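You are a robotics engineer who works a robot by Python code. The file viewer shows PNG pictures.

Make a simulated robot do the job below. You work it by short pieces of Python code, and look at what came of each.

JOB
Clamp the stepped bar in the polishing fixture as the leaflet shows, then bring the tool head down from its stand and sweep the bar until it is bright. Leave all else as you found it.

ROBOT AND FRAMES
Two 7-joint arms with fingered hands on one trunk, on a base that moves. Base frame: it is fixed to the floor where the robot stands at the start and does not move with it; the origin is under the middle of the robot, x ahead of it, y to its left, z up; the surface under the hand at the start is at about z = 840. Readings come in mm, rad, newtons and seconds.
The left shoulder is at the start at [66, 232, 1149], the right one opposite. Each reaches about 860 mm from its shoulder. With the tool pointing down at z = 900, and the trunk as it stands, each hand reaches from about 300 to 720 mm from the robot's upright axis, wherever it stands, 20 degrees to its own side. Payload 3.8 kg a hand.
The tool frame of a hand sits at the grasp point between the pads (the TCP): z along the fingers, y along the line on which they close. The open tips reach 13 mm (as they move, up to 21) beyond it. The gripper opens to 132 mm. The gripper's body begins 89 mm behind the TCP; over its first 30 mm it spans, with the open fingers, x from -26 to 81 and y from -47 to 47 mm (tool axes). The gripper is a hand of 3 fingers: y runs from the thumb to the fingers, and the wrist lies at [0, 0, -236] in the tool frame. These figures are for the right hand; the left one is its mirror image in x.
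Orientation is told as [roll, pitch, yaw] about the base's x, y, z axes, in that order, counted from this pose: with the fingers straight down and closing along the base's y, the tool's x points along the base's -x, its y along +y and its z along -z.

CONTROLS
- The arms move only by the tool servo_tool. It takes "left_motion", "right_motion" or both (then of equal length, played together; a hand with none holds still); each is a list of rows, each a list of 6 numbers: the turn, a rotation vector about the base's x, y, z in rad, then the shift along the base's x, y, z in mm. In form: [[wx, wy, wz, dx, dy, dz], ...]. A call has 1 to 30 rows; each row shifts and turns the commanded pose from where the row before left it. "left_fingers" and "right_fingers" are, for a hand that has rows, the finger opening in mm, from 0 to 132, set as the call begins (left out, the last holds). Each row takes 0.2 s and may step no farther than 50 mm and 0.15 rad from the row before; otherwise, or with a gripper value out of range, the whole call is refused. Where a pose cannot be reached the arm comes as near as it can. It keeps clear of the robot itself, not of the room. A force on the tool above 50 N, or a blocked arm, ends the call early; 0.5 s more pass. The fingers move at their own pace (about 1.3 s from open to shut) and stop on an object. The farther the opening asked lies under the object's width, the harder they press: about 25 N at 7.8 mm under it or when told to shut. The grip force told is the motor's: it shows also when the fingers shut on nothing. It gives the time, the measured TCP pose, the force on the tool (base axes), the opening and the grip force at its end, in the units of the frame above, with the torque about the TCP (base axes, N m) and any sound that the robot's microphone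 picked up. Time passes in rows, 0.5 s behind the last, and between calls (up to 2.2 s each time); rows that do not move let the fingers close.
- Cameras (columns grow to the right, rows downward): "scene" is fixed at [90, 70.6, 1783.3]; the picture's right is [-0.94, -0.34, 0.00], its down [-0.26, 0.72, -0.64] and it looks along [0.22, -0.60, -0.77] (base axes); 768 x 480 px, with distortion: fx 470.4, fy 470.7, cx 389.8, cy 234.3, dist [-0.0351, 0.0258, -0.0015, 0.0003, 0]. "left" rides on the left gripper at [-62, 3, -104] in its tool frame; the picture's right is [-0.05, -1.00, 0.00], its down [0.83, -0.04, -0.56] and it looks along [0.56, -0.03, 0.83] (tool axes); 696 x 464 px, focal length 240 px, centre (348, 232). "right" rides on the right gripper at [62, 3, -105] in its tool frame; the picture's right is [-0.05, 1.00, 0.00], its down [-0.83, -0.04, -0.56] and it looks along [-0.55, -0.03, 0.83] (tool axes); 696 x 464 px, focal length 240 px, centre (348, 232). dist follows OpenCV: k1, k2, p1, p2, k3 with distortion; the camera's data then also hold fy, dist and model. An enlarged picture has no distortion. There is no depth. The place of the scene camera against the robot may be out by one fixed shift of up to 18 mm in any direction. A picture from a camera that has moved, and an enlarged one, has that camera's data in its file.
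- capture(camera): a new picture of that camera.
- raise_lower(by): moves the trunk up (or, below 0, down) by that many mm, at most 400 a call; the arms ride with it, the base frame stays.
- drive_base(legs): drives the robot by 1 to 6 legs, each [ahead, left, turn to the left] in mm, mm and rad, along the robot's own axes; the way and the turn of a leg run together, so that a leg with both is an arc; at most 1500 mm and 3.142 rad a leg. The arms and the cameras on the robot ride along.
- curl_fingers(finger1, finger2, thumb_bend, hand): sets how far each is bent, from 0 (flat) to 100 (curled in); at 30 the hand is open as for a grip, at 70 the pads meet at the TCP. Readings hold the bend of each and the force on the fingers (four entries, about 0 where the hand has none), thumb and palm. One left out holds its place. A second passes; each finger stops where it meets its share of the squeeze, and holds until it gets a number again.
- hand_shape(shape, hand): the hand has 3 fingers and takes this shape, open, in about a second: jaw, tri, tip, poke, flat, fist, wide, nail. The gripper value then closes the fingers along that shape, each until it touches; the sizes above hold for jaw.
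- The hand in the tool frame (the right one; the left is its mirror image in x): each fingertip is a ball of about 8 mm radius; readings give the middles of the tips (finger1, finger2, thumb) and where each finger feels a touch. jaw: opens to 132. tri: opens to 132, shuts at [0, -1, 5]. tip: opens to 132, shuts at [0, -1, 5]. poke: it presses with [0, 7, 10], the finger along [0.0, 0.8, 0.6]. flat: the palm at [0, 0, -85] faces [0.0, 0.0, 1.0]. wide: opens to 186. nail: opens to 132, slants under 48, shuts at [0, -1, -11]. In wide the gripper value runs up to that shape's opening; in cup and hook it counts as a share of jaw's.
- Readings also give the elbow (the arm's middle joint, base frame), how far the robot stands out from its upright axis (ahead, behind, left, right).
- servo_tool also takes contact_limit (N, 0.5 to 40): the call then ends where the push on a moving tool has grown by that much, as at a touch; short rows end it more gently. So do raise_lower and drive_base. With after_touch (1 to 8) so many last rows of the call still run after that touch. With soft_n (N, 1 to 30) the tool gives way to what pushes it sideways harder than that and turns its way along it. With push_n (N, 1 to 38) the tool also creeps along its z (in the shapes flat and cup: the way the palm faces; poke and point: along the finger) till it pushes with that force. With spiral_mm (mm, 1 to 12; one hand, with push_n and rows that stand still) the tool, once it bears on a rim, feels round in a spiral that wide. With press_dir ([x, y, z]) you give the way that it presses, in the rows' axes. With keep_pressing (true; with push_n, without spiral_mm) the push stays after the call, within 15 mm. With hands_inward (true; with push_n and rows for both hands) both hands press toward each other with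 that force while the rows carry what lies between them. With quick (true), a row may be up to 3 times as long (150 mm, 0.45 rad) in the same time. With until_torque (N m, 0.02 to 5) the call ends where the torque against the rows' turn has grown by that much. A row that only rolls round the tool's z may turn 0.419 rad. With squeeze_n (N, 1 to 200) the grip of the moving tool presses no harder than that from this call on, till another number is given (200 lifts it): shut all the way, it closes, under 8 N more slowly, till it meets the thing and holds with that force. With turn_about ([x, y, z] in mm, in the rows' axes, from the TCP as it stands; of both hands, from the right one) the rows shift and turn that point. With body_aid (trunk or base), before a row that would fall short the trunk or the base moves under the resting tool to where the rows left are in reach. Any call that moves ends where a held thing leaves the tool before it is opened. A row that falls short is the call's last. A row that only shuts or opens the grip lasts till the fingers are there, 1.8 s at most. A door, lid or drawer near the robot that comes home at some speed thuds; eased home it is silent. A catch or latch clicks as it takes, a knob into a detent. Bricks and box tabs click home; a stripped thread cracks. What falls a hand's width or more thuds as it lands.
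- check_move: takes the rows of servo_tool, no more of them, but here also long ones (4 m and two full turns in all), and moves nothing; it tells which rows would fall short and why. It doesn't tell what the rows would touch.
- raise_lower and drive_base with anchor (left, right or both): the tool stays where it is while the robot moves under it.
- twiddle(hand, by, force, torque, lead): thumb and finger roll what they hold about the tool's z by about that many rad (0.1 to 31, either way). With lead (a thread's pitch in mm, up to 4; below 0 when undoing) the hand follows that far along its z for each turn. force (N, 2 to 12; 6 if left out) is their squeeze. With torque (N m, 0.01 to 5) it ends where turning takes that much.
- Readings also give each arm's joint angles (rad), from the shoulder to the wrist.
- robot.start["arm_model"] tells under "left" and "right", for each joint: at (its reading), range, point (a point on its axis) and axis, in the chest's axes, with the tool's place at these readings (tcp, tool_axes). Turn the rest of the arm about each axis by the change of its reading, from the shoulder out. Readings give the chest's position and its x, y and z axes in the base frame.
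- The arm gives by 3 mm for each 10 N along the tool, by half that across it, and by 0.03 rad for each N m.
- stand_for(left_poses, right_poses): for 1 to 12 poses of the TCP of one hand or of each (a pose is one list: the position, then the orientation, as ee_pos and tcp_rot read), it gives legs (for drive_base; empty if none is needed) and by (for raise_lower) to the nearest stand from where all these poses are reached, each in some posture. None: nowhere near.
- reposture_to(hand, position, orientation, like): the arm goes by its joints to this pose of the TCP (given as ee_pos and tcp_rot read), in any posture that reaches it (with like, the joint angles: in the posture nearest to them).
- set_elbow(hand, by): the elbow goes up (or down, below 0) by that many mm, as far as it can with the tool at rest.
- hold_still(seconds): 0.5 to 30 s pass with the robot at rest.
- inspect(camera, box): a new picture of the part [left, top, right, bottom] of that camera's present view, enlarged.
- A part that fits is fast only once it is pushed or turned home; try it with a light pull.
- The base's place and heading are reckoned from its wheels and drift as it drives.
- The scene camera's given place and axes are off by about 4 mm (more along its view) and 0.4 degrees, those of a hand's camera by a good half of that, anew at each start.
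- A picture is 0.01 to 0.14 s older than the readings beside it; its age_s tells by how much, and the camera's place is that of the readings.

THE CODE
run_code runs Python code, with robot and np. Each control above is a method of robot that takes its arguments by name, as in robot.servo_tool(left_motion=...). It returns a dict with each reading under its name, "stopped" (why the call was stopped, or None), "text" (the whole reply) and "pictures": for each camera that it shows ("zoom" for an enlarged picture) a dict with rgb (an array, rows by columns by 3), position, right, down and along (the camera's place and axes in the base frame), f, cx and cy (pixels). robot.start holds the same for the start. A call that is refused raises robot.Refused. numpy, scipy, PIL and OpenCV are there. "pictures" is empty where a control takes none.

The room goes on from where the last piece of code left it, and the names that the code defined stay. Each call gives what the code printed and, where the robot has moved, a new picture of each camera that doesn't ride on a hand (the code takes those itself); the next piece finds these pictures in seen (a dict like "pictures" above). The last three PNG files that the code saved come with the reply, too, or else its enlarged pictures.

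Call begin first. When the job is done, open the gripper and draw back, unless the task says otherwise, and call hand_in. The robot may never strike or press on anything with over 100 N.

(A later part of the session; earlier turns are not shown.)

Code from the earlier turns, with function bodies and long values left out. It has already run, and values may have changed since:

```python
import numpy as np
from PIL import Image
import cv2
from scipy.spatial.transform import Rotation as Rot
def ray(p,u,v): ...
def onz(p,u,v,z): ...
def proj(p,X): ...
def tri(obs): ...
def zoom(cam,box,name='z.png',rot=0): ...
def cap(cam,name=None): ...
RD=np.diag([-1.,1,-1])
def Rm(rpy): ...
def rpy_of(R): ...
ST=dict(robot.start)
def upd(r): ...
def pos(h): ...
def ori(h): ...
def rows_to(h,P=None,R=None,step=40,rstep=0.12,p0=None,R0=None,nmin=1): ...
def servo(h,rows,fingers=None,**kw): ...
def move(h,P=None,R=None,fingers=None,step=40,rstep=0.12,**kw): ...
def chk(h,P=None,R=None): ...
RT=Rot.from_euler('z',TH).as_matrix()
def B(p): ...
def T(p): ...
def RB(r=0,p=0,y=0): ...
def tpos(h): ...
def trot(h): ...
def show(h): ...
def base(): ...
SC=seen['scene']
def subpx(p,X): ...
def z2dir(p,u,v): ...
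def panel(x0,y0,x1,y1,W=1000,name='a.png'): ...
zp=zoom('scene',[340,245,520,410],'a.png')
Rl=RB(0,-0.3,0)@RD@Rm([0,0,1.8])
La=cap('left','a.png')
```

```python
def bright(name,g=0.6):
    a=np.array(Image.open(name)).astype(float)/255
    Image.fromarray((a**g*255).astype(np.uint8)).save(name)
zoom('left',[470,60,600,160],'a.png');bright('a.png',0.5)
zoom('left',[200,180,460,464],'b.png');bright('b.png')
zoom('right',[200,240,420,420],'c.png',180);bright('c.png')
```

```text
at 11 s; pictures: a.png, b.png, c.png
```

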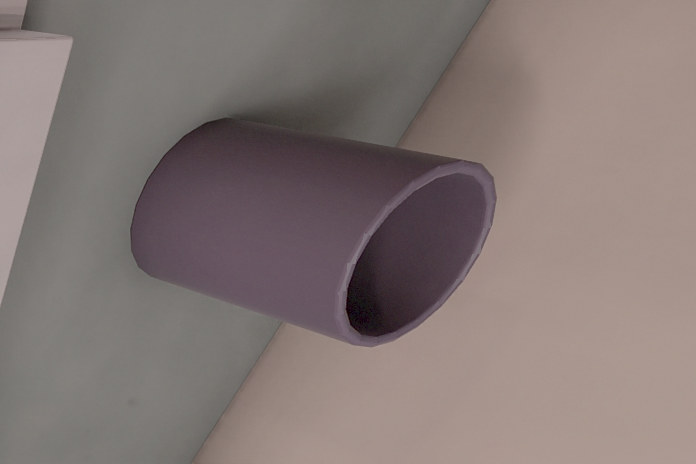

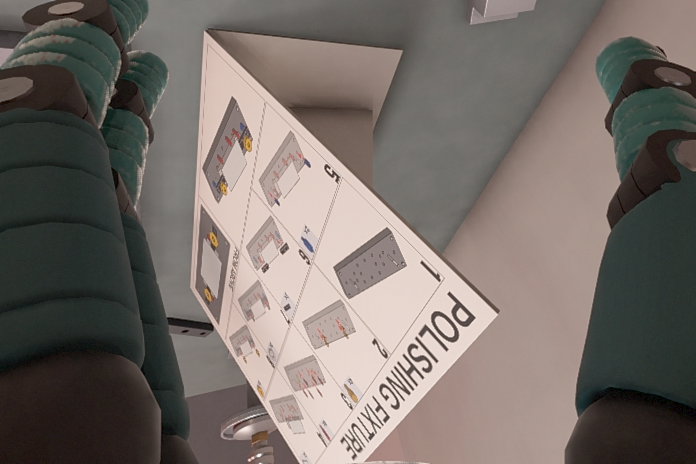

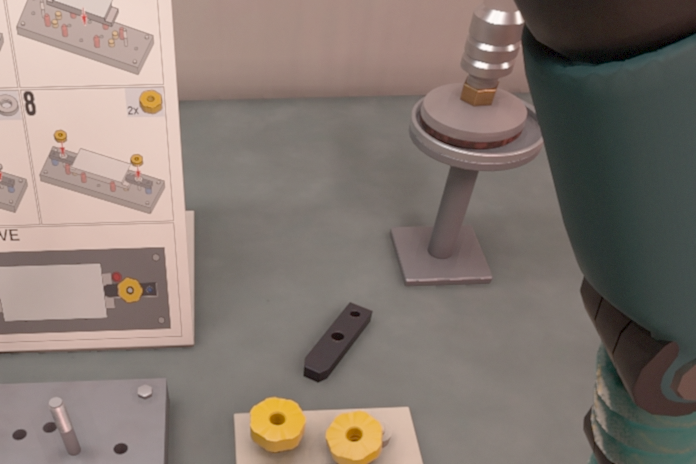

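```python
Rl=RB(0,-0.9,0)@RD@Rm([0,0,1.57])
r=chk('left',B([730,-10,1130]),Rl)
if 'every row' in r['text']:
    move('left',B([730,-10,1130]),Rl)
    show('left');print(T(ST['left_elbow']),ST['left_joint angles'])
    Lb=cap('left','a.png');bright('a.png',0.7)
```

```text
every row is in reach
left fingertips at the last pose, as now bent (base frame): [[629.0, -279.0, 1069.0], [619.0, -301.0, 1069.0], [708.0, -327.0, 1186.0]]
left T-pos [ 731.01  -10.98 1130.3 ] rot [-0.894, 0.001, 1.568] F [ 0.5  0.7 -0.3] Tq [ 0.02 -0.01  0.04] gap 132.0 grip 0.1 t 12.5
[ 256.24   48.39 1218.2 ] [2.087, 0.686, -1.435, 0.518, -1.679, 0.895, 0.375]
at 12 s; pictures: scene, a.png
```

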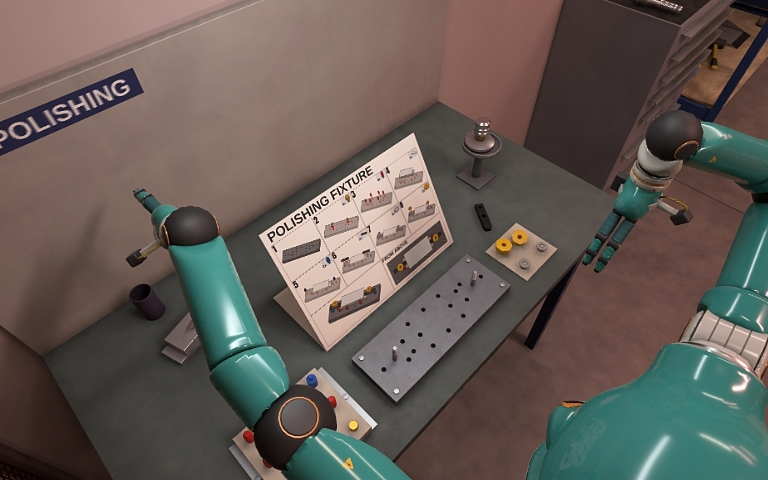

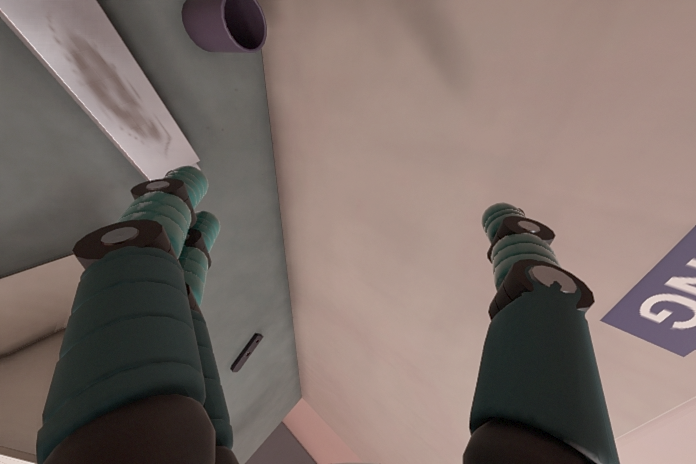

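```python
z=zoom('left',[200,310,310,400],'a.png');bright('a.png',0.7)
print(T(onz(Lb,233,370,848)),T(onz(Lb,261,335,848)))
print('wall',T(onz(Lb,264,60,840)),T(onz(Lb,302,397,840)))
print('leaf base',T(onz(La,363,210,841)),T(onz(La,243,198,841)),T(tri([(La,423,372),(SC,259,235)])[0]))
for n,(u,v) in dict(leafTR=(414,133),).items(): 
    o,d=ray(SC,u,v);print(T(onz(SC,u,v,1105)))
print('leafBR',T(onz(SC,453,243,842)))
print('strap1',T(onz(SC,479,204,850)),T(onz(SC,488,228,850)))
print('stand',T(onz(SC,476,177,846)))
print('bar',T(onz(SC,168,338,870)),T(onz(SC,187,348,870)),T(onz(SC,218,283,870)),T(onz(SC,237,292,870)))
move('left',B([450,0,1080]),RB(0,0,0.8))
move('left',B([380,0,1000]),RB(0,0,0))
show('left')
cap('left','b.png')
```

```text
[ 719.38 -511.03  848.  ] [ 797.72 -471.85  848.  ]
wall [899.6   57.78 840.  ] [ 894.47 -996.04  840.  ]
leaf base [ 661.96 -129.51  841.  ] [ 467.45 -130.2   841.  ] [ 618.07 -128.74 1110.28]
[ 615.97 -557.62 1105.  ]
leafBR [ 461.88 -552.15  842.  ]
strap1 [ 493.88 -701.87  850.  ] [ 424.52 -649.28  850.  ]
stand [ 567.17 -785.09  846.  ]
bar [722.1   96.83 870.  ] [672.    80.27 870.  ] [766.88 -57.66 870.  ] [714.04 -74.64 870.  ]
left T-pos [ 380.16   -1.52 1000.9 ] rot [-0.0, -0.008, -0.005] F [ 0.  -1.3 -0.2] Tq [ 0.01  0.   -0.03] gap 132.0 grip 0.0 t 16.8
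at 17 s; pictures: scene, a.png, b.png
```

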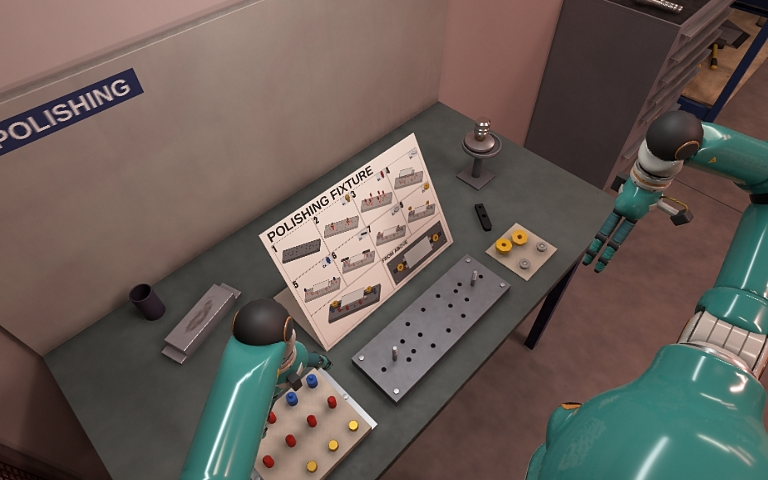

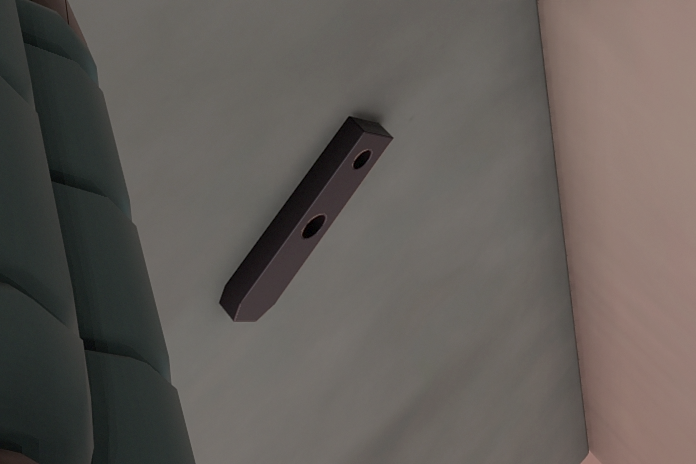

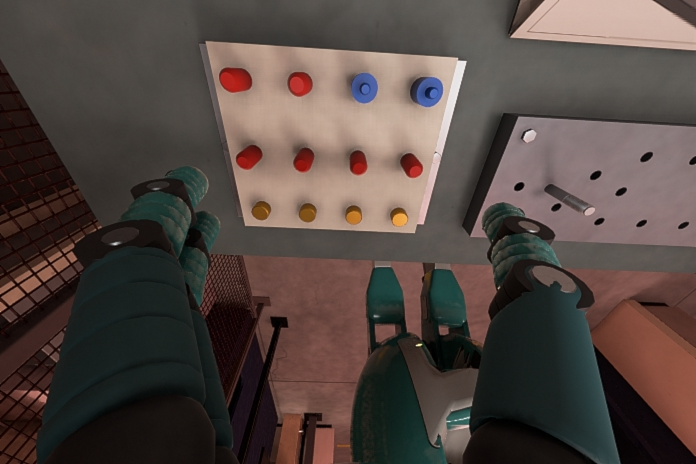

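```python
hp=dict(hL=(249,360),rL=(321,331),yLF=(335,307),yLB=(303,278),dL=(354,259),rBL=(318,228),rFL=(391,291),dB=(363,187),dF=(436,246),rBR=(405,147),rFR=(479,204),dR=(442,175),yRB=(457,133),yRF=(489,157),rR=(468,113),hR=(529,91))
H0={k:T(onz(zp,*v,858)) for k,v in hp.items()}
for k in H0: print(k,H0[k])
def snap(h):
    r=robot.capture(camera=h);p=r['pictures'][h]
    p['tcp']=pos(h);p['R']=ori(h);p['hand']=h
    return p
views=[]
for P,rp in [([370,-260,960],(0,0,0)),([380,-330,960],(0,0,0)),([390,-330,1020],(0,-0.3,0)),([350,-270,960],(0,0,0.8)),([350,-270,960],(0,0,1.57)),([350,-340,980],(0,0,1.57)),([360,-330,960],(0,0,-0.7))]:
    r=robot.check_move(left_motion=rows_to('left',B(P),RB(*rp)))
    if 'every row' not in r['text']: print(P,r['text']);continue
    move('left',B(P),RB(*rp),step=30);upd(robot.hold_still(seconds=0.5));show('left')
    views.append(snap('left'))
print(ST['left_joint angles'],ST['trunk travel left (down, up)'])
Image.fromarray(np.vstack([np.hstack([v['rgb'] for v in views[:2]]),np.hstack([v['rgb'] for v in views[-3:-1]])])).save('a.png')
```

```text
hL [ 345.05 -180.7   858.  ]
rL [ 323.07 -232.82  858.  ]
yLF [ 328.42 -253.78  858.  ]
yLB [ 361.23 -254.39  858.  ]
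dL [ 344.39 -292.55  858.  ]
rBL [ 381.63 -292.9   858.  ]
rFL [ 307.26 -292.12  858.  ]
dB [ 380.83 -343.85  858.  ]
dF [ 307.05 -343.97  858.  ]
rBR [ 381.1  -394.73  858.  ]
rFR [ 306.27 -395.17  858.  ]
dR [ 343.4 -395.3  858. ]
yRB [ 359.63 -434.    858.  ]
yRF [ 327.12 -434.14  858.  ]
rR [ 365.38 -455.26  858.  ]
hR [ 342.91 -507.32  858.  ]
left T-pos [ 371.73 -259.04  961.1 ] rot [-0.004, 0.01, -0.002] F [-0.2  0.5  0.4] Tq [-0.01 -0.01  0.04] gap 132.0 grip 0.1 t 19.8
left T-pos [ 379.31 -328.48  959.3 ] rot [-0.0, -0.006, -0.001] F [ 0.2 -0.   0. ] Tq [-0.01 -0.01  0.05] gap 132.0 grip 0.2 t 21.3
left T-pos [ 391.66 -330.63 1019.5 ] rot [-0.003, -0.302, 0.003] F [ 0.  -0.1  0.5] Tq [-0.04  0.01  0.01] gap 132.0 grip 0.1 t 22.8
left T-pos [ 349.01 -269.95  961.9 ] rot [0.007, 0.005, 0.801] F [ 0.3 -0.4  0.5] Tq [ 0.01 -0.01 -0.01] gap 132.0 grip 0.0 t 25.3
left T-pos [ 349.92 -270.53  960.4 ] rot [-0.001, -0.002, 1.567] F [ 0.   0.4 -0.5] Tq [-0.   -0.02  0.01] gap 132.0 grip 0.1 t 27.6
left T-pos [ 348.9  -341.08  978.9 ] rot [-0.003, 0.002, 1.575] F [0.5 0.2 0.5] Tq [-0.03  0.01 -0.02] gap 132.0 grip 0.1 t 29.2
left T-pos [ 361.28 -329.31  959.9 ] rot [-0.001, -0.003, -0.699] F [ 0.3 -0.5 -0.6] Tq [0.02 0.02 0.03] gap 132.0 grip 0.1 t 33.8
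[2.07, 0.377, -1.361, 1.26, -1.4, 1.555, -0.942] [-424.0, 58.0]
at 34 s; pictures: scene, a.png
```

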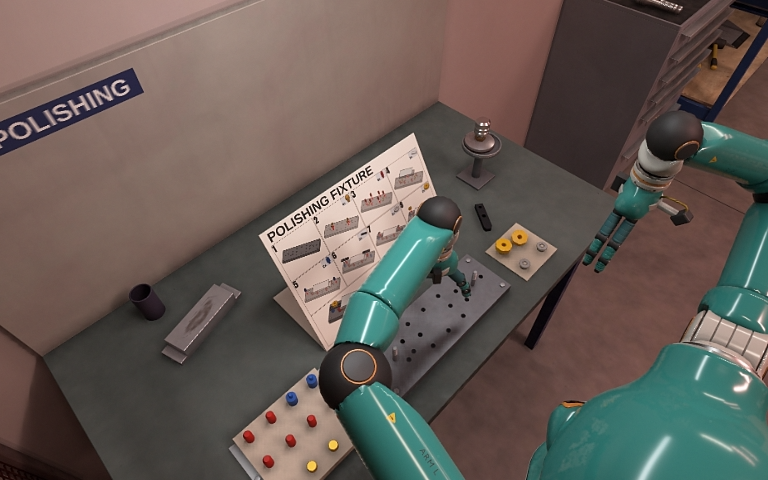

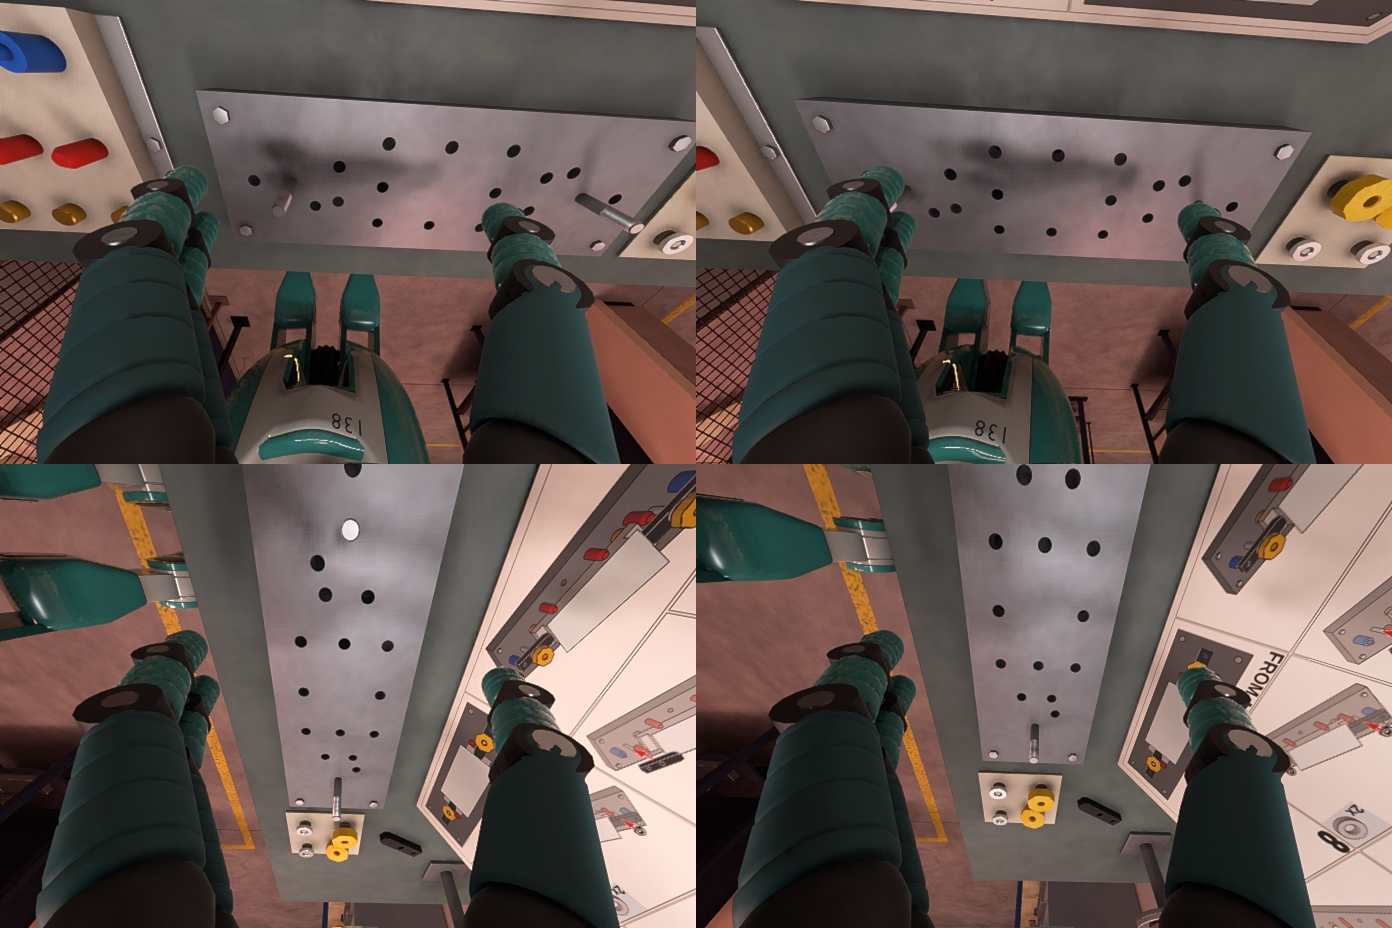

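```python
from scipy import ndimage as ndi
from scipy.optimize import least_squares
for v in views:
    print(v['R'].T@(v['position']-v['tcp']), (v['R'].T@v['along']).round(4).tolist(),v['f'])
def darkblobs(rgb,amin=12,amax=2500,sz=31):
    g=rgb.astype(float).mean(2)
    bg=ndi.grey_closing(g,size=(sz,sz));bg=ndi.uniform_filter(bg,5)
    rt=g/np.maximum(bg,1)
    m=(rt<0.55)&(bg>55)
    lab,n=ndi.label(m);out=[]
    for i,sl in enumerate(ndi.find_objects(lab)):
        mm=(lab[sl]==i+1);a=mm.sum()
        if a<amin or a>amax: continue
        if sl[0].start<2 or sl[1].start<2 or sl[0].stop>g.shape[0]-2 or sl[1].stop>g.shape[1]-2: continue
        ys,xs=np.nonzero(mm);C=np.cov(xs,ys)+np.eye(2)/12;ea=4*np.pi*np.sqrt(np.linalg.det(C))
        if not 0.93<a/ea<1.07: continue
        s2=(slice(sl[0].start-2,sl[0].stop+2),slice(sl[1].start-2,sl[1].stop+2))
        md=ndi.binary_dilation(lab[s2]==i+1,iterations=2)
        w=np.clip((0.8-rt[s2])/0.45,0,1)*md
        yy,xx=np.mgrid[s2]
        out.append(((w*xx).sum()/w.sum(),(w*yy).sum()/w.sum(),w.sum()))
    return np.array(out)
def match(v,Hd,tol=9):
    b=darkblobs(v['rgb']);res={}
    if len(b)==0: return res
    pr={k:proj(v,B(Hd[k])) for k in Hd}
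    ds=[]
    for k,q in pr.items():
        d=np.linalg.norm(b[:,:2]-q,axis=1);j=d.argmin()
        if d[j]<tol*1.6: ds.append(b[j,:2]-q)
    off=np.median(ds,axis=0)
    for k,q in pr.items():
        d=np.linalg.norm(b[:,:2]-q-off,axis=1);j=d.argmin()
        if d[j]<tol*0.7: res[k]=b[j]
    return res
obs=[match(v,H0) for v in views]
print([len(o) for o in obs])
keys=list(H0)
def corr(v,c):
    # c: 3 shift (tool), 3 rot (tool)
    R=v['R'];dR=R@Rot.from_rotvec(c[3:6]).as_matrix()@R.T
    q=dict(v);q['position']=v['position']+R@c[:3]
    for k in('right','down','along'): q[k]=dR@v[k]
    return q
def resid(x):
    c=x[:6];z=x[6];P=x[7:].reshape(-1,2);r=[]
    for v,o in zip(views,obs):
        q=corr(v,c)
        for k,b in o.items():
            r+=list(proj(q,B([*P[keys.index(k)],z]))-b[:2])
    return np.r_[r,c[:3]/3*0.3,c[3:]/0.006*0.3]
x0=np.r_[np.zeros(6),858,np.array([H0[k][:2] for k in keys]).ravel()]
s=least_squares(resid,x0,loss='soft_l1',f_scale=0.5,x_scale='jac')
print(s.x[:3],s.x[3:6]*1000,s.x[6],np.sqrt(np.mean(s.fun**2)))
CAL={'left':s.x[:6]};ZP=s.x[6]
H={k:np.r_[s.x[7:].reshape(-1,2)[i],ZP] for i,k in enumerate(keys)}
for k in H: print(k,H[k],H[k]-H0[k])
for v,o in zip(views,obs):
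    q=corr(v,CAL['left']);e=np.array([T(onz(q,*b[:2],ZP))-H[k] for k,b in o.items()]);print(e.mean(0),e.std(0))
v=views[1];q=corr(v,CAL['left'])
for k,b in obs[1].items():
    o_,d=ray(q,*b[:2]);X=B(H[k]);dist=np.linalg.norm(X-o_);ca=d@q['along']
    print(k,round(2*np.sqrt(b[2]*dist**2*ca**3/q['f']**2/abs(d[2])/np.pi),2),end='; ')
```

```text
[ -62.82    2.82 -105.65] [0.5536, -0.0279, 0.8323] 240.4
[ -63.94    2.49 -105.52] [0.5551, -0.0298, 0.8312] 240.4
[ -61.91    3.19 -106.52] [0.5569, -0.0292, 0.8301] 240.4
[ -60.33    1.78 -105.09] [0.5534, -0.0283, 0.8325] 240.4
[ -61.45    3.5  -104.98] [0.5536, -0.0268, 0.8322] 240.4
[ -62.37    2.28 -105.63] [0.5564, -0.0287, 0.8304] 240.4
[ -62.21    3.98 -104.02] [0.5543, -0.0306, 0.8318] 240.4
[10, 12, 14, 12, 12, 8, 13]
[5.28 0.68 8.82] [ 0.51 -1.37 -6.33] 862.4478661617273 0.37634944595270603
hL [ 345.91 -180.12  862.45] [0.86 0.58 4.45]
rL [ 325.43 -231.37  862.45] [2.36 1.45 4.45]
yLF [ 330.61 -251.84  862.45] [2.19 1.94 4.45]
yLB [ 362.7  -251.98  862.45] [1.47 2.41 4.45]
dL [ 346.71 -290.02  862.45] [2.33 2.53 4.45]
rBL [ 383.43 -290.03  862.45] [1.79 2.87 4.45]
rFL [ 310.07 -289.94  862.45] [2.8  2.18 4.45]
dB [ 383.42 -340.19  862.45] [2.59 3.66 4.45]
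dF [ 310.08 -340.13  862.45] [3.04 3.84 4.45]
rBR [ 383.31 -390.22  862.45] [2.21 4.5  4.45]
rFR [ 309.99 -390.16  862.45] [3.72 5.01 4.45]
dR [ 346.73 -390.25  862.45] [3.33 5.05 4.45]
yRB [ 362.78 -428.5   862.45] [3.15 5.5  4.45]
yRF [ 330.68 -428.31  862.45] [3.56 5.83 4.45]
rR [ 368.18 -449.23  862.45] [2.8  6.04 4.45]
hR [ 208.7  -517.51  862.45] [-134.2   -10.19    4.45]
[ 0.44 -0.23  0.  ] [0.12 0.07 0.  ]
[0.59 0.28 0.  ] [0.17 0.11 0.  ]
[-0.05 -0.    0.  ] [0.1  0.14 0.  ]
[-0.07 -0.23  0.  ] [0.11 0.19 0.  ]
[-0.26  0.22  0.  ] [0.08 0.13 0.  ]
[ 0.08 -0.52  0.  ] [0.12 0.15 0.  ]
[-0.51  0.21  0.  ] [0.2 0.2 0. ]
rL 10.02; yLF 9.98; dL 10.21; rBL 10.48; rFL 10.11; dB 10.35; dF 10.05; rBR 10.17; rFR 10.03; dR 10.17; yRB 10.13; yRF 10.06;
at 34 s; pictures: none, as the robot has not moved
```

```python
for v,o in zip(views,obs):
    if 'hR' in o: print(o['hR'],T(onz(corr(v,CAL['left']),*o['hR'][:2],ZP)))
H['hR']=np.array([346.7,-500.3,ZP])
obs=[match(corr(v,CAL['left']),H,5) for v in views]
print([len(o) for o in obs])
x0=np.r_[np.zeros(6),860,np.array([H[k][:2] for k in keys]).ravel()]
s=least_squares(resid,x0,loss='soft_l1',f_scale=0.5,x_scale='jac')
print(s.x[:3],s.x[3:6]*1000,s.x[6],np.sqrt(np.mean(s.fun**2)))
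for i in range(4):
    r=upd(robot.hold_still(seconds=0.5));c=robot.capture(camera='left');p=c['pictures']['left']
    print(r['left_ee_pos'],r['left_tcp_rot'],p['position'],list(c.keys())[:6])
print(c['text'])
```

```text
[15, 15, 14, 15, 14, 12, 15]
[5.51 0.3  8.51] [-1.46 -2.49 -6.33] 862.6172926596076 0.3993182481306011
[195.6, -448.1, 960.1] [-0.001, -0.003, -1.119] [ 226.3 -502.  1064.2] ['stopped', 'text', 'taken', 'pictures']
[195.5, -448.1, 960.0] [-0.001, -0.003, -1.119] [ 226.3 -502.  1064.2] ['stopped', 'text', 'taken', 'pictures']
[195.5, -448.1, 960.0] [-0.001, -0.003, -1.119] [ 226.2 -502.  1064.2] ['stopped', 'text', 'taken', 'pictures']
[195.5, -448.1, 960.0] [-0.001, -0.003, -1.119] [ 226.2 -502.  1064.2] ['stopped', 'text', 'taken', 'pictures']
taken
at 36 s; pictures: scene
```

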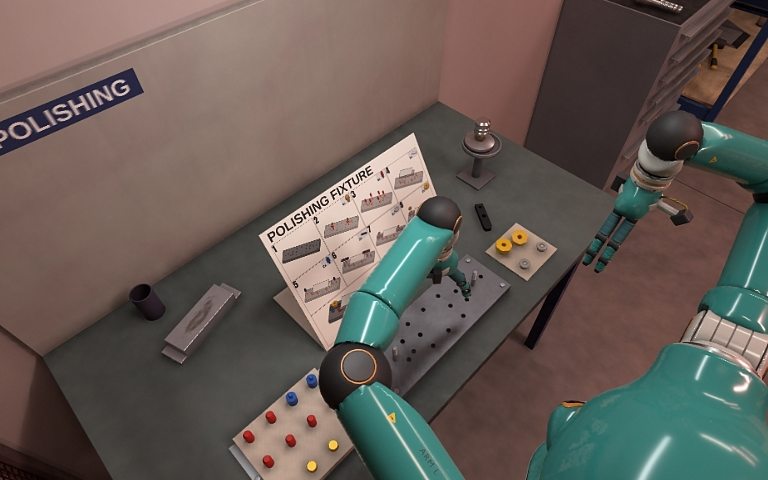

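```python
# mean camera-in-tool
def camtool(vs):
    p=np.mean([v['R'].T@(v['position']-v['tcp']) for v in vs],0)
    M=Rot.from_matrix([v['R'].T@np.c_[v['right'],v['down'],v['along']] for v in vs]).mean().as_matrix()
    return p,M
CT={'left':camtool(views)};print(CT)
def toolcam(h,c=None,like=None):
    p,M=CT[h];c=CAL[h] if c is None else c
    M=Rot.from_rotvec(c[3:6]).as_matrix()@M
    d=dict(position=p+c[:3],right=M[:,0],down=M[:,1],along=M[:,2],f=240.4,cx=348,cy=232)
    return d
def circ(img,cam,X,r,col,sc=1):
    o=cam['position'];d=np.array(X)-o;D=np.linalg.norm(d);d/=D
    a=np.cross(d,[0.1,0.2,1]);a/=np.linalg.norm(a);b=np.cross(d,a);s=r/D;c=np.sqrt(1-s*s)
    pts=[proj(cam,o+100*(c*d+s*(np.cos(t)*a+np.sin(t)*b))) for t in np.linspace(0,2*np.pi,40)]
    cv2.polylines(img,[np.int32((np.array(pts)+0.5)*sc)],True,col,1)
im=cv2.resize(views[1]['rgb'],None,fx=3,fy=3,interpolation=cv2.INTER_CUBIC)
for c,col in((np.zeros(6),(255,0,0)),(CAL['left'],(255,255,0))):
    for X in ST['left_fingertips']: circ(im,toolcam('left',c),X,8,col,3)
Image.fromarray(im[400:850,380:1700]).save('a.png')
```

```text
{'left': (array([ -62.15,    2.86, -105.34]), array([[-0.05,  0.83,  0.55],
       [-1.  , -0.04, -0.03],
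       [ 0.  , -0.56,  0.83]]))}
at 36 s; pictures: a.png
```

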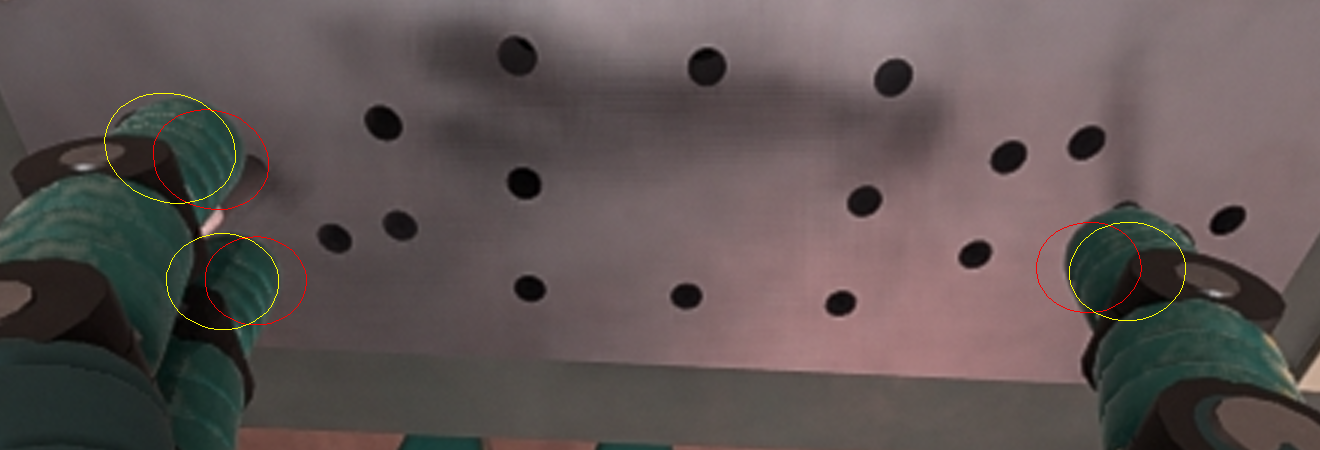

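```python
def csnap(h):
    return corr(snap(h),CAL[h])
def czoom(h,box,name=None,rot=0):
    p=zoom(h,box,name,rot);p['R']=ori(h);p['tcp']=pos(h)
    return corr(p,CAL[h])
tv=[]
move('left',B([360,-200,980]),RB(0,0,0))
for P,rp in [([370,-40,960],(0,0,0)),([330,0,950],(0,0,0)),([350,30,960],(0,0,1.0))]:
    move('left',B(P),RB(*rp),step=30);upd(robot.hold_still(seconds=0.5));show('left')
    tv.append(csnap('left'))
move('left',B([330,-40,960]),RB(0,0,0))
for sh in ['tri','tip','nail','jaw']:
    upd(robot.hand_shape(shape=sh,hand='left'))
    for g in (30,16):
        servo('left',[[0]*6],g)
        print(sh,g,ST['left_finger_gap'],ST['left_fingertips'],ST['left_bend'])
    tv.append(csnap('left'))
Image.fromarray(np.vstack([np.hstack([v['rgb'] for v in tv[:2]]),np.hstack([v['rgb'] for v in tv[2:4]])])).save('a.png')
Image.fromarray(np.vstack([np.hstack([v['rgb'] for v in tv[3:5]]),np.hstack([v['rgb'] for v in tv[5:7]])])).save('b.png')
```

```text
left T-pos [369.39 -37.98 959.7 ] rot [0.005, 0.003, 0.003] F [-0.   0.1  0.6] Tq [-0.    0.03  0.  ] gap 132.0 grip 0.1 t 39.7
left T-pos [330.24  -0.59 951.6 ] rot [-0.001, -0.004, -0.008] F [-1.1  0.  -0.4] Tq [-0.03  0.01 -0.03] gap 132.0 grip 0.0 t 41.0
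left T-pos [350.22  30.45 957.6 ] rot [-0.003, 0.003, 1.006] F [0.3 0.7 0.4] Tq [0.01 0.01 0.01] gap 132.0 grip 0.2 t 43.7
tri 30 28.3 [[-12.0, 23.5, 5.1], [11.5, 23.7, 4.9], [0.8, -24.3, 3.7]] [61.0, 61.0, 61.0]
tri 16 15.4 [[-12.6, 15.6, 5.8], [12.0, 14.7, 4.7], [-0.1, -14.6, 4.3]] [66.0, 66.0, 66.0]
tip 30 29.1 [[-12.5, 21.8, 5.0], [12.9, 22.3, 4.4], [0.0, -25.2, 3.9]] [61.0, 61.0, 61.0]
tip 16 16.2 [[-11.7, 13.5, 3.4], [11.8, 14.7, 4.0], [0.3, -14.7, 2.6]] [66.0, 66.0, 65.0]
nail 30 31.2 [[-11.9, 23.2, -11.3], [12.0, 23.4, -11.2], [0.5, -25.1, -11.9]] [66.0, 66.0, 50.0]
nail 16 15.9 [[-12.1, 15.5, -11.4], [12.3, 14.9, -10.8], [0.0, -16.7, -13.4]] [71.0, 71.0, 54.0]
jaw 30 31.0 [[-12.8, 22.3, 4.0], [11.8, 22.2, 4.6], [0.3, -23.8, 4.0]] [61.0, 61.0, 61.0]
jaw 16 15.9 [[-11.7, 13.9, 3.8], [11.5, 13.5, 3.2], [0.1, -11.3, 1.8]] [67.0, 67.0, 66.0]
at 63 s; pictures: scene, a.png, b.png
```

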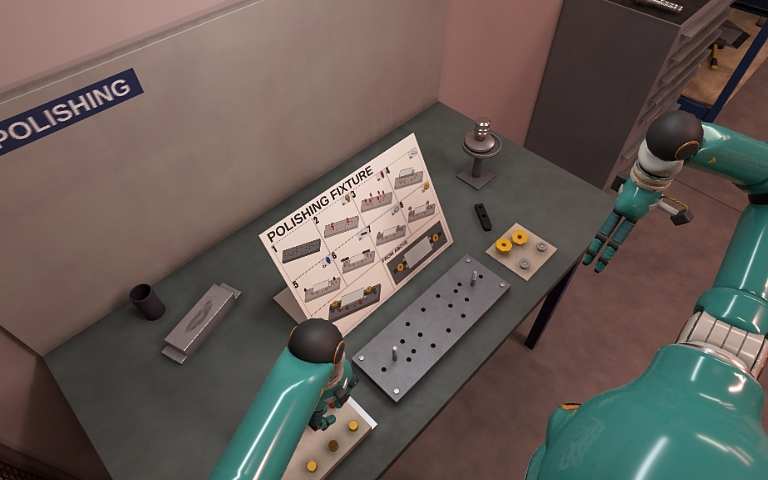

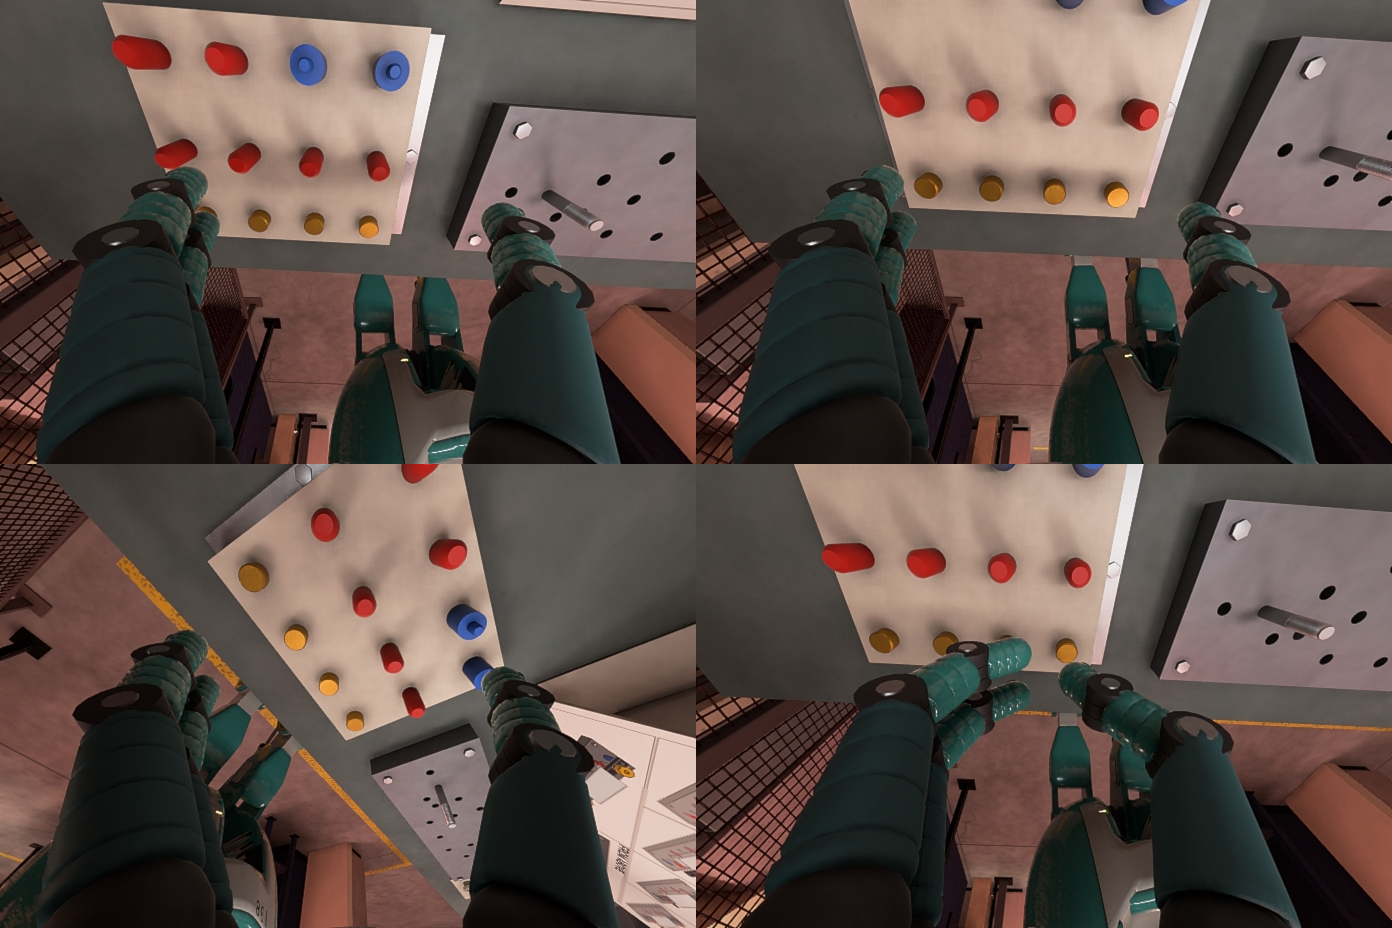

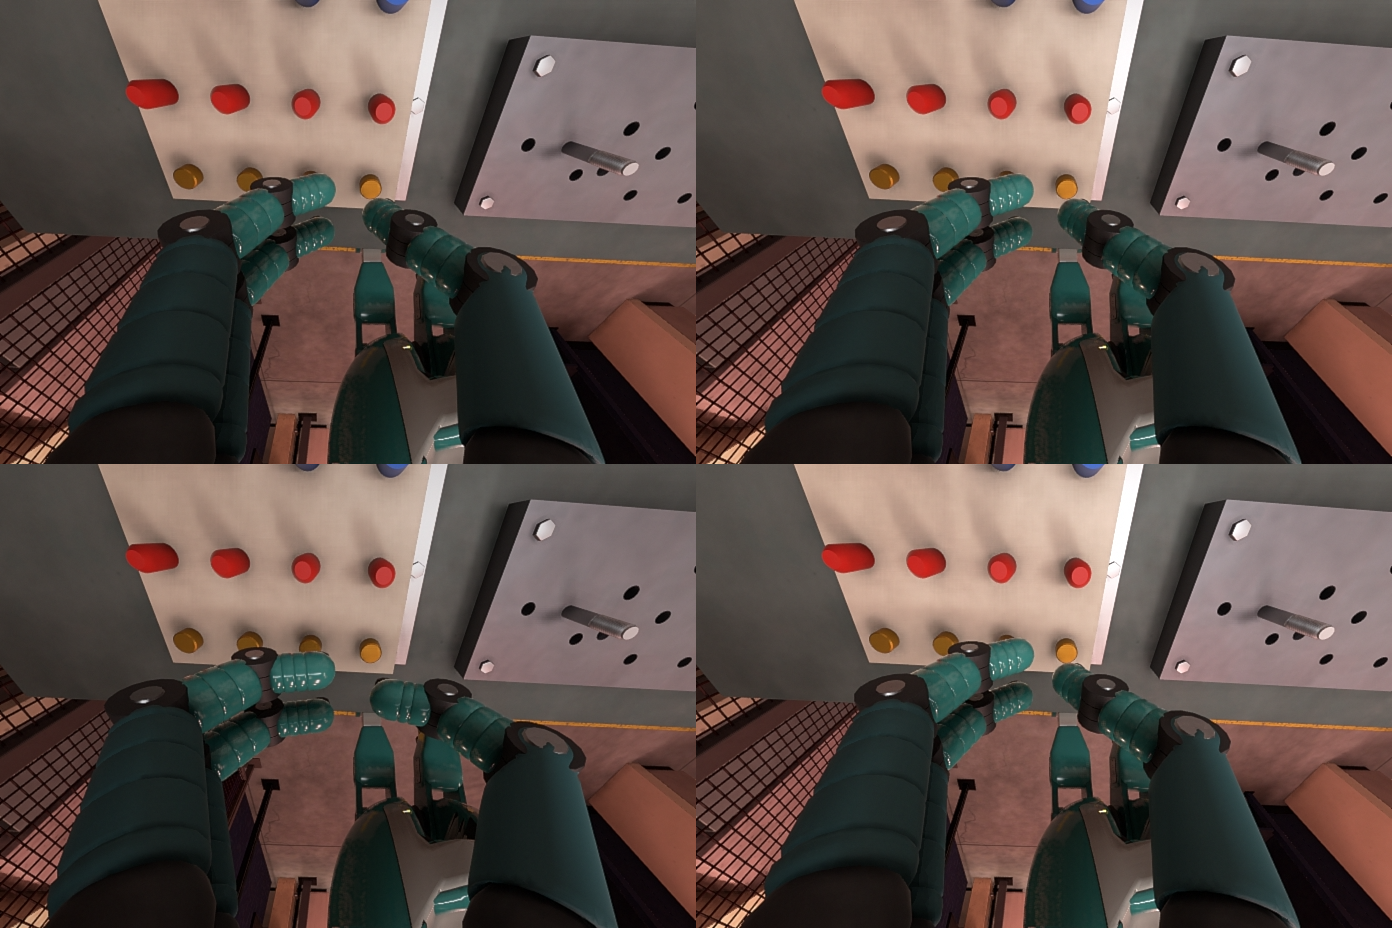

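```python
from scipy.spatial import ConvexHull
from skimage import measure
```

```text
Traceback (most recent call last):
  File "code21", line 3, in <module>
    from skimage import measure
ModuleNotFoundError: No module named 'skimage'
at 63 s; pictures: none, as the robot has not moved
```

```python
def projN(p,X):
    X=np.asarray(X,float)-p['position'];z=X@p['along']
    return np.c_[p['cx']+p['f']*(X@p['right'])/z,p['cy']+p['f']*(X@p['down'])/z]
def cmask(rgb,col,up=4):
    im=cv2.resize(rgb,None,fx=up,fy=up,interpolation=cv2.INTER_CUBIC).astype(float)+1
    r,g,b=im[...,0],im[...,1],im[...,2]
    if col=='y': m=((r-b)/r>0.5)&(g/r>0.42)&(r>45)
    if col=='r': m=((r-g)/r>0.48)&((g-b)/r<0.13)&(r>45)
    if col=='b': m=(b/r>1.15)&(b/g>1.15)&(b>30)
    return m
def contour_near(v,col,X,up=4,maxd=14):
    key='m'+col
    if key not in v:
        m=cmask(v['rgb'],col,up).astype(np.uint8);m=cv2.morphologyEx(m,cv2.MORPH_OPEN,np.ones((5,5),np.uint8))
        cs,_=cv2.findContours(m,cv2.RETR_EXTERNAL,cv2.CHAIN_APPROX_NONE)
        v[key]=[(c[:,0]+0.5)/up-0.5 for c in cs if len(c)>80]
    q=proj(v,X);best=None
    for c in v[key]:
        d=np.linalg.norm(c.mean(0)-q)
        if d<maxd*v['f']/240 and (best is None or d<best[0]): best=(d,c)
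    if best is None: return None
    c=best[1];h,w=v['rgb'].shape[:2]
    if c[:,0].min()<1 or c[:,1].min()<1 or c[:,0].max()>w-2 or c[:,1].max()>h-2: return None
    return c[::max(1,len(c)//40)]
ANG=np.linspace(0,2*np.pi,32,endpoint=False)
def rings(xy,prof):
    return np.vstack([np.c_[xy[0]+r*np.cos(ANG),xy[1]+r*np.sin(ANG),np.full(32,z)] for r,z in prof])@RT.T
def hulld(v,X,c):
    e=ConvexHull(projN(v,X)).equations
    return (c@e[:,:2].T+e[:,2]).max(1)
P0={}
for i,u in enumerate([928-696,991-696,1054-696,1117-696]):
    P0['y%d'%i]=T(onz(tv[1],u,[186,188,191,194][i],864))
for i,(u,w) in enumerate([(176,154),(244,158),(311,162),(378,166),(142,52),(226,59)]): P0['r%d'%i]=T(onz(tv[0],u,w,874))
for i,(u,w) in enumerate([(308,64),(391,70)]): P0['b%d'%i]=T(onz(tv[0],u,w,874))
PIN={}
def fitpins(col,prof,s0,vs):
    ks=[k for k in P0 if k[0]==col];data=[]
    for j,k in enumerate(ks):
        for v in vs:
            c=contour_near(v,col,B(P0[k]))
            if c is not None: data.append((j,v,c))
    n=len(s0)
    def f(x): return np.concatenate([hulld(v,rings(x[n+2*j:n+2*j+2],prof(x[:n])),c) for j,v,c in data])
    s=least_squares(f,np.r_[s0,np.array([P0[k][:2] for k in ks]).ravel()],loss='cauchy',f_scale=0.5,diff_step=1e-5)
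    print(col,len(data),s.x[:n],np.median(abs(s.fun)))
    for j,k in enumerate(ks): PIN[k]=s.x[n+2*j:n+2*j+2];print(k,PIN[k])
fitpins('y',lambda a:[(a[0],a[1]),(a[0],a[2])],[8,858,868],tv[:4])
fitpins('r',lambda a:[(a[0],a[1]),(a[0],a[2]),(a[3],a[4])],[8,858,882,5,888],tv[:4])
fitpins('b',lambda a:[(a[0],a[1]),(a[0],a[2])],[10,858,882],tv[:4])
zoom('scene',[270,360,380,470],'a.png')
```

```text
y 16 [  8.72 861.1  871.7 ] 0.24573792714082288
y0 [308.87  91.02]
y1 [308.82  40.73]
y2 [308.71  -9.6 ]
y3 [308.65 -59.68]
r 19 [  7.59 861.52 886.13   4.57 891.79] 0.27370538616782625
r0 [369.02  90.76]
r1 [369.01  40.49]
r2 [369.    -9.73]
r3 [368.93 -59.91]
r4 [429.11  90.5 ]
r5 [429.31  40.66]
b 4 [  9.81 863.58 885.47] 0.31317824725735477
b0 [429.17  -9.45]
b1 [429.01 -59.99]
at 63 s; pictures: a.png
```

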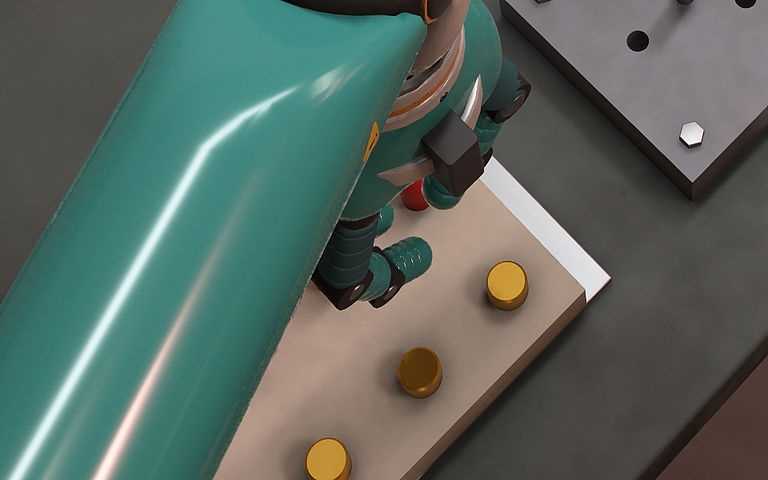

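```python
move('left',B([340,-40,980]),RB(0,0,0),fingers=100)
r=upd(robot.drive_base(legs=[[0,-180,0]]));base();show('left');show('right')
def regplate(vs,Hd,tol=8):
    data=[]
    for v in vs:
        for k,b in match(v,Hd,tol).items(): data.append((v,k,b))
    c0=np.mean([Hd[k] for k in Hd],0)
    def tf(x,P):
        return c0+Rot.from_euler('z',x[3]).apply(P-c0)+x[:3]
    def f(x): return np.concatenate([proj(v,B(tf(x,Hd[k])))-b[:2] for v,k,b in data])
    s=least_squares(f,np.zeros(4),loss='soft_l1',f_scale=0.5,x_scale=[1,1,1,0.01])
    print('reg n',len(data),s.x[:3],round(s.x[3],4),'rms',np.sqrt(np.mean(s.fun**2)).round(2))
    return lambda P:tf(s.x,np.array(P,float))
vs=[];tv=[]
for P,rp in [([370,-300,960],(0,0,0)),([370,-380,960],(0,0,0)),([350,-300,960],(0,0,1.57)),([350,-230,960],(0,0,1.57))]:
    move('left',B(P),RB(*rp),step=30);upd(robot.hold_still(seconds=0.5));show('left');print(ST['left_joint angles'])
    vs.append(csnap('left'))
for v in vs: regplate([v],H)
tf=regplate(vs,H)
```

```text
base T [-122.25 -405.82] -0.009 trunk [-422.0, 60.0]
left T-pos [ 339.48 -218.46  980.5 ] rot [0.002, 0.001, -0.001] F [0.2 0.2 0.2] Tq [0.02 0.02 0.  ] gap 98.7 grip 0.0 t 66.5
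right T-pos [ 140.67 -755.94 1106.  ] rot [0.001, -0.001, -0.008] F [-0.5  0.3  0.6] Tq [-0.    0.01  0.  ] gap 131.7 grip 0.1 t 66.5
left T-pos [ 370.26 -299.89  961.1 ] rot [0.0, 0.001, -0.001] F [-0.3 -0.3 -0.3] Tq [ 0.01  0.   -0.02] gap 98.9 grip 0.1 t 68.1
[1.993, 0.983, -1.388, 1.742, -1.363, 1.527, -0.377]
left T-pos [ 369.45 -379.98  960.4 ] rot [0.0, 0.001, -0.001] F [-0.5 -0.2  0.2] Tq [-0.02 -0.03 -0.04] gap 98.9 grip 0.2 t 69.6
[2.049, 0.761, -1.405, 1.606, -1.358, 1.522, -0.286]
left T-pos [ 350.21 -300.85  957.8 ] rot [-0.004, -0.002, 1.577] F [-0.3  0.6  0.2] Tq [-0.01  0.01 -0.03] gap 98.9 grip 0.1 t 73.3
[2.073, 1.014, -1.501, 1.827, -1.319, 1.445, 1.243]
left T-pos [ 350.11 -230.25  963.2 ] rot [0.004, -0.001, 1.564] F [-1.4 -0.1 -0.3] Tq [ 0.01 -0.03  0.01] gap 98.9 grip 0.0 t 74.8
[2.079, 1.213, -1.539, 1.895, -1.297, 1.438, 1.098]
reg n 14 [-0.39 -1.56 -0.66] -0.0019 rms 0.14
reg n 12 [-0.43  0.83  0.2 ] -0.0024 rms 0.25
reg n 14 [-0.43 -0.89 -0.2 ] -0.001 rms 0.13
reg n 14 [-1.12 -0.17 -0.08] -0.0026 rms 0.24
reg n 54 [-0.52 -0.73 -0.35] -0.0017 rms 0.82
at 75 s; pictures: scene
```

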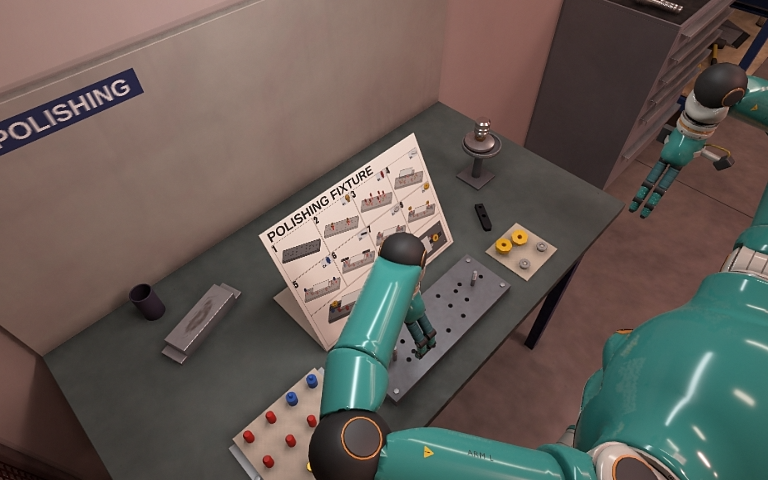

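```python
for k in H: H[k]=tf(H[k])
ZP=H['dL'][2]
for k in PIN: PIN[k]=tf([*PIN[k],ZP])[:2]
# stud tops
for v in vs: v['rgb0']=v['rgb']
servo('left',[[0]*6],30);upd(robot.hold_still(seconds=0.5))
print(ST['left_fingertips'])
z=zoom('left',[130,110,560,396],'a.png');bright('a.png',0.6)
FZ=z
tc=toolcam('left');tc.update(f=z['f'],cx=z['cx'],cy=z['cy'])
im=np.array(Image.open('a.png'))
for x0,col in((-12,(255,255,0)),):
    for y in range(20,80,10):
        for zz in range(0,-60,-10):
            q=proj(tc,[-21,y,zz]);cv2.circle(im,(int(q[0]),int(q[1])),2,col,-1)
            q=proj(tc,[-9,-y,zz]);cv2.circle(im,(int(q[0]),int(q[1])),2,col,-1)
Image.fromarray(im).resize((1392,928)).save('a.png')
Image.fromarray(np.vstack([np.hstack([v['rgb'] for v in vs[:2]]),np.hstack([v['rgb'] for v in vs[2:4]])])).save('b.png')
```

```text
[[-11.5, 22.9, 5.3], [12.1, 22.9, 5.4], [0.4, -24.3, 3.5]]
at 77 s; pictures: scene, a.png, b.png
```

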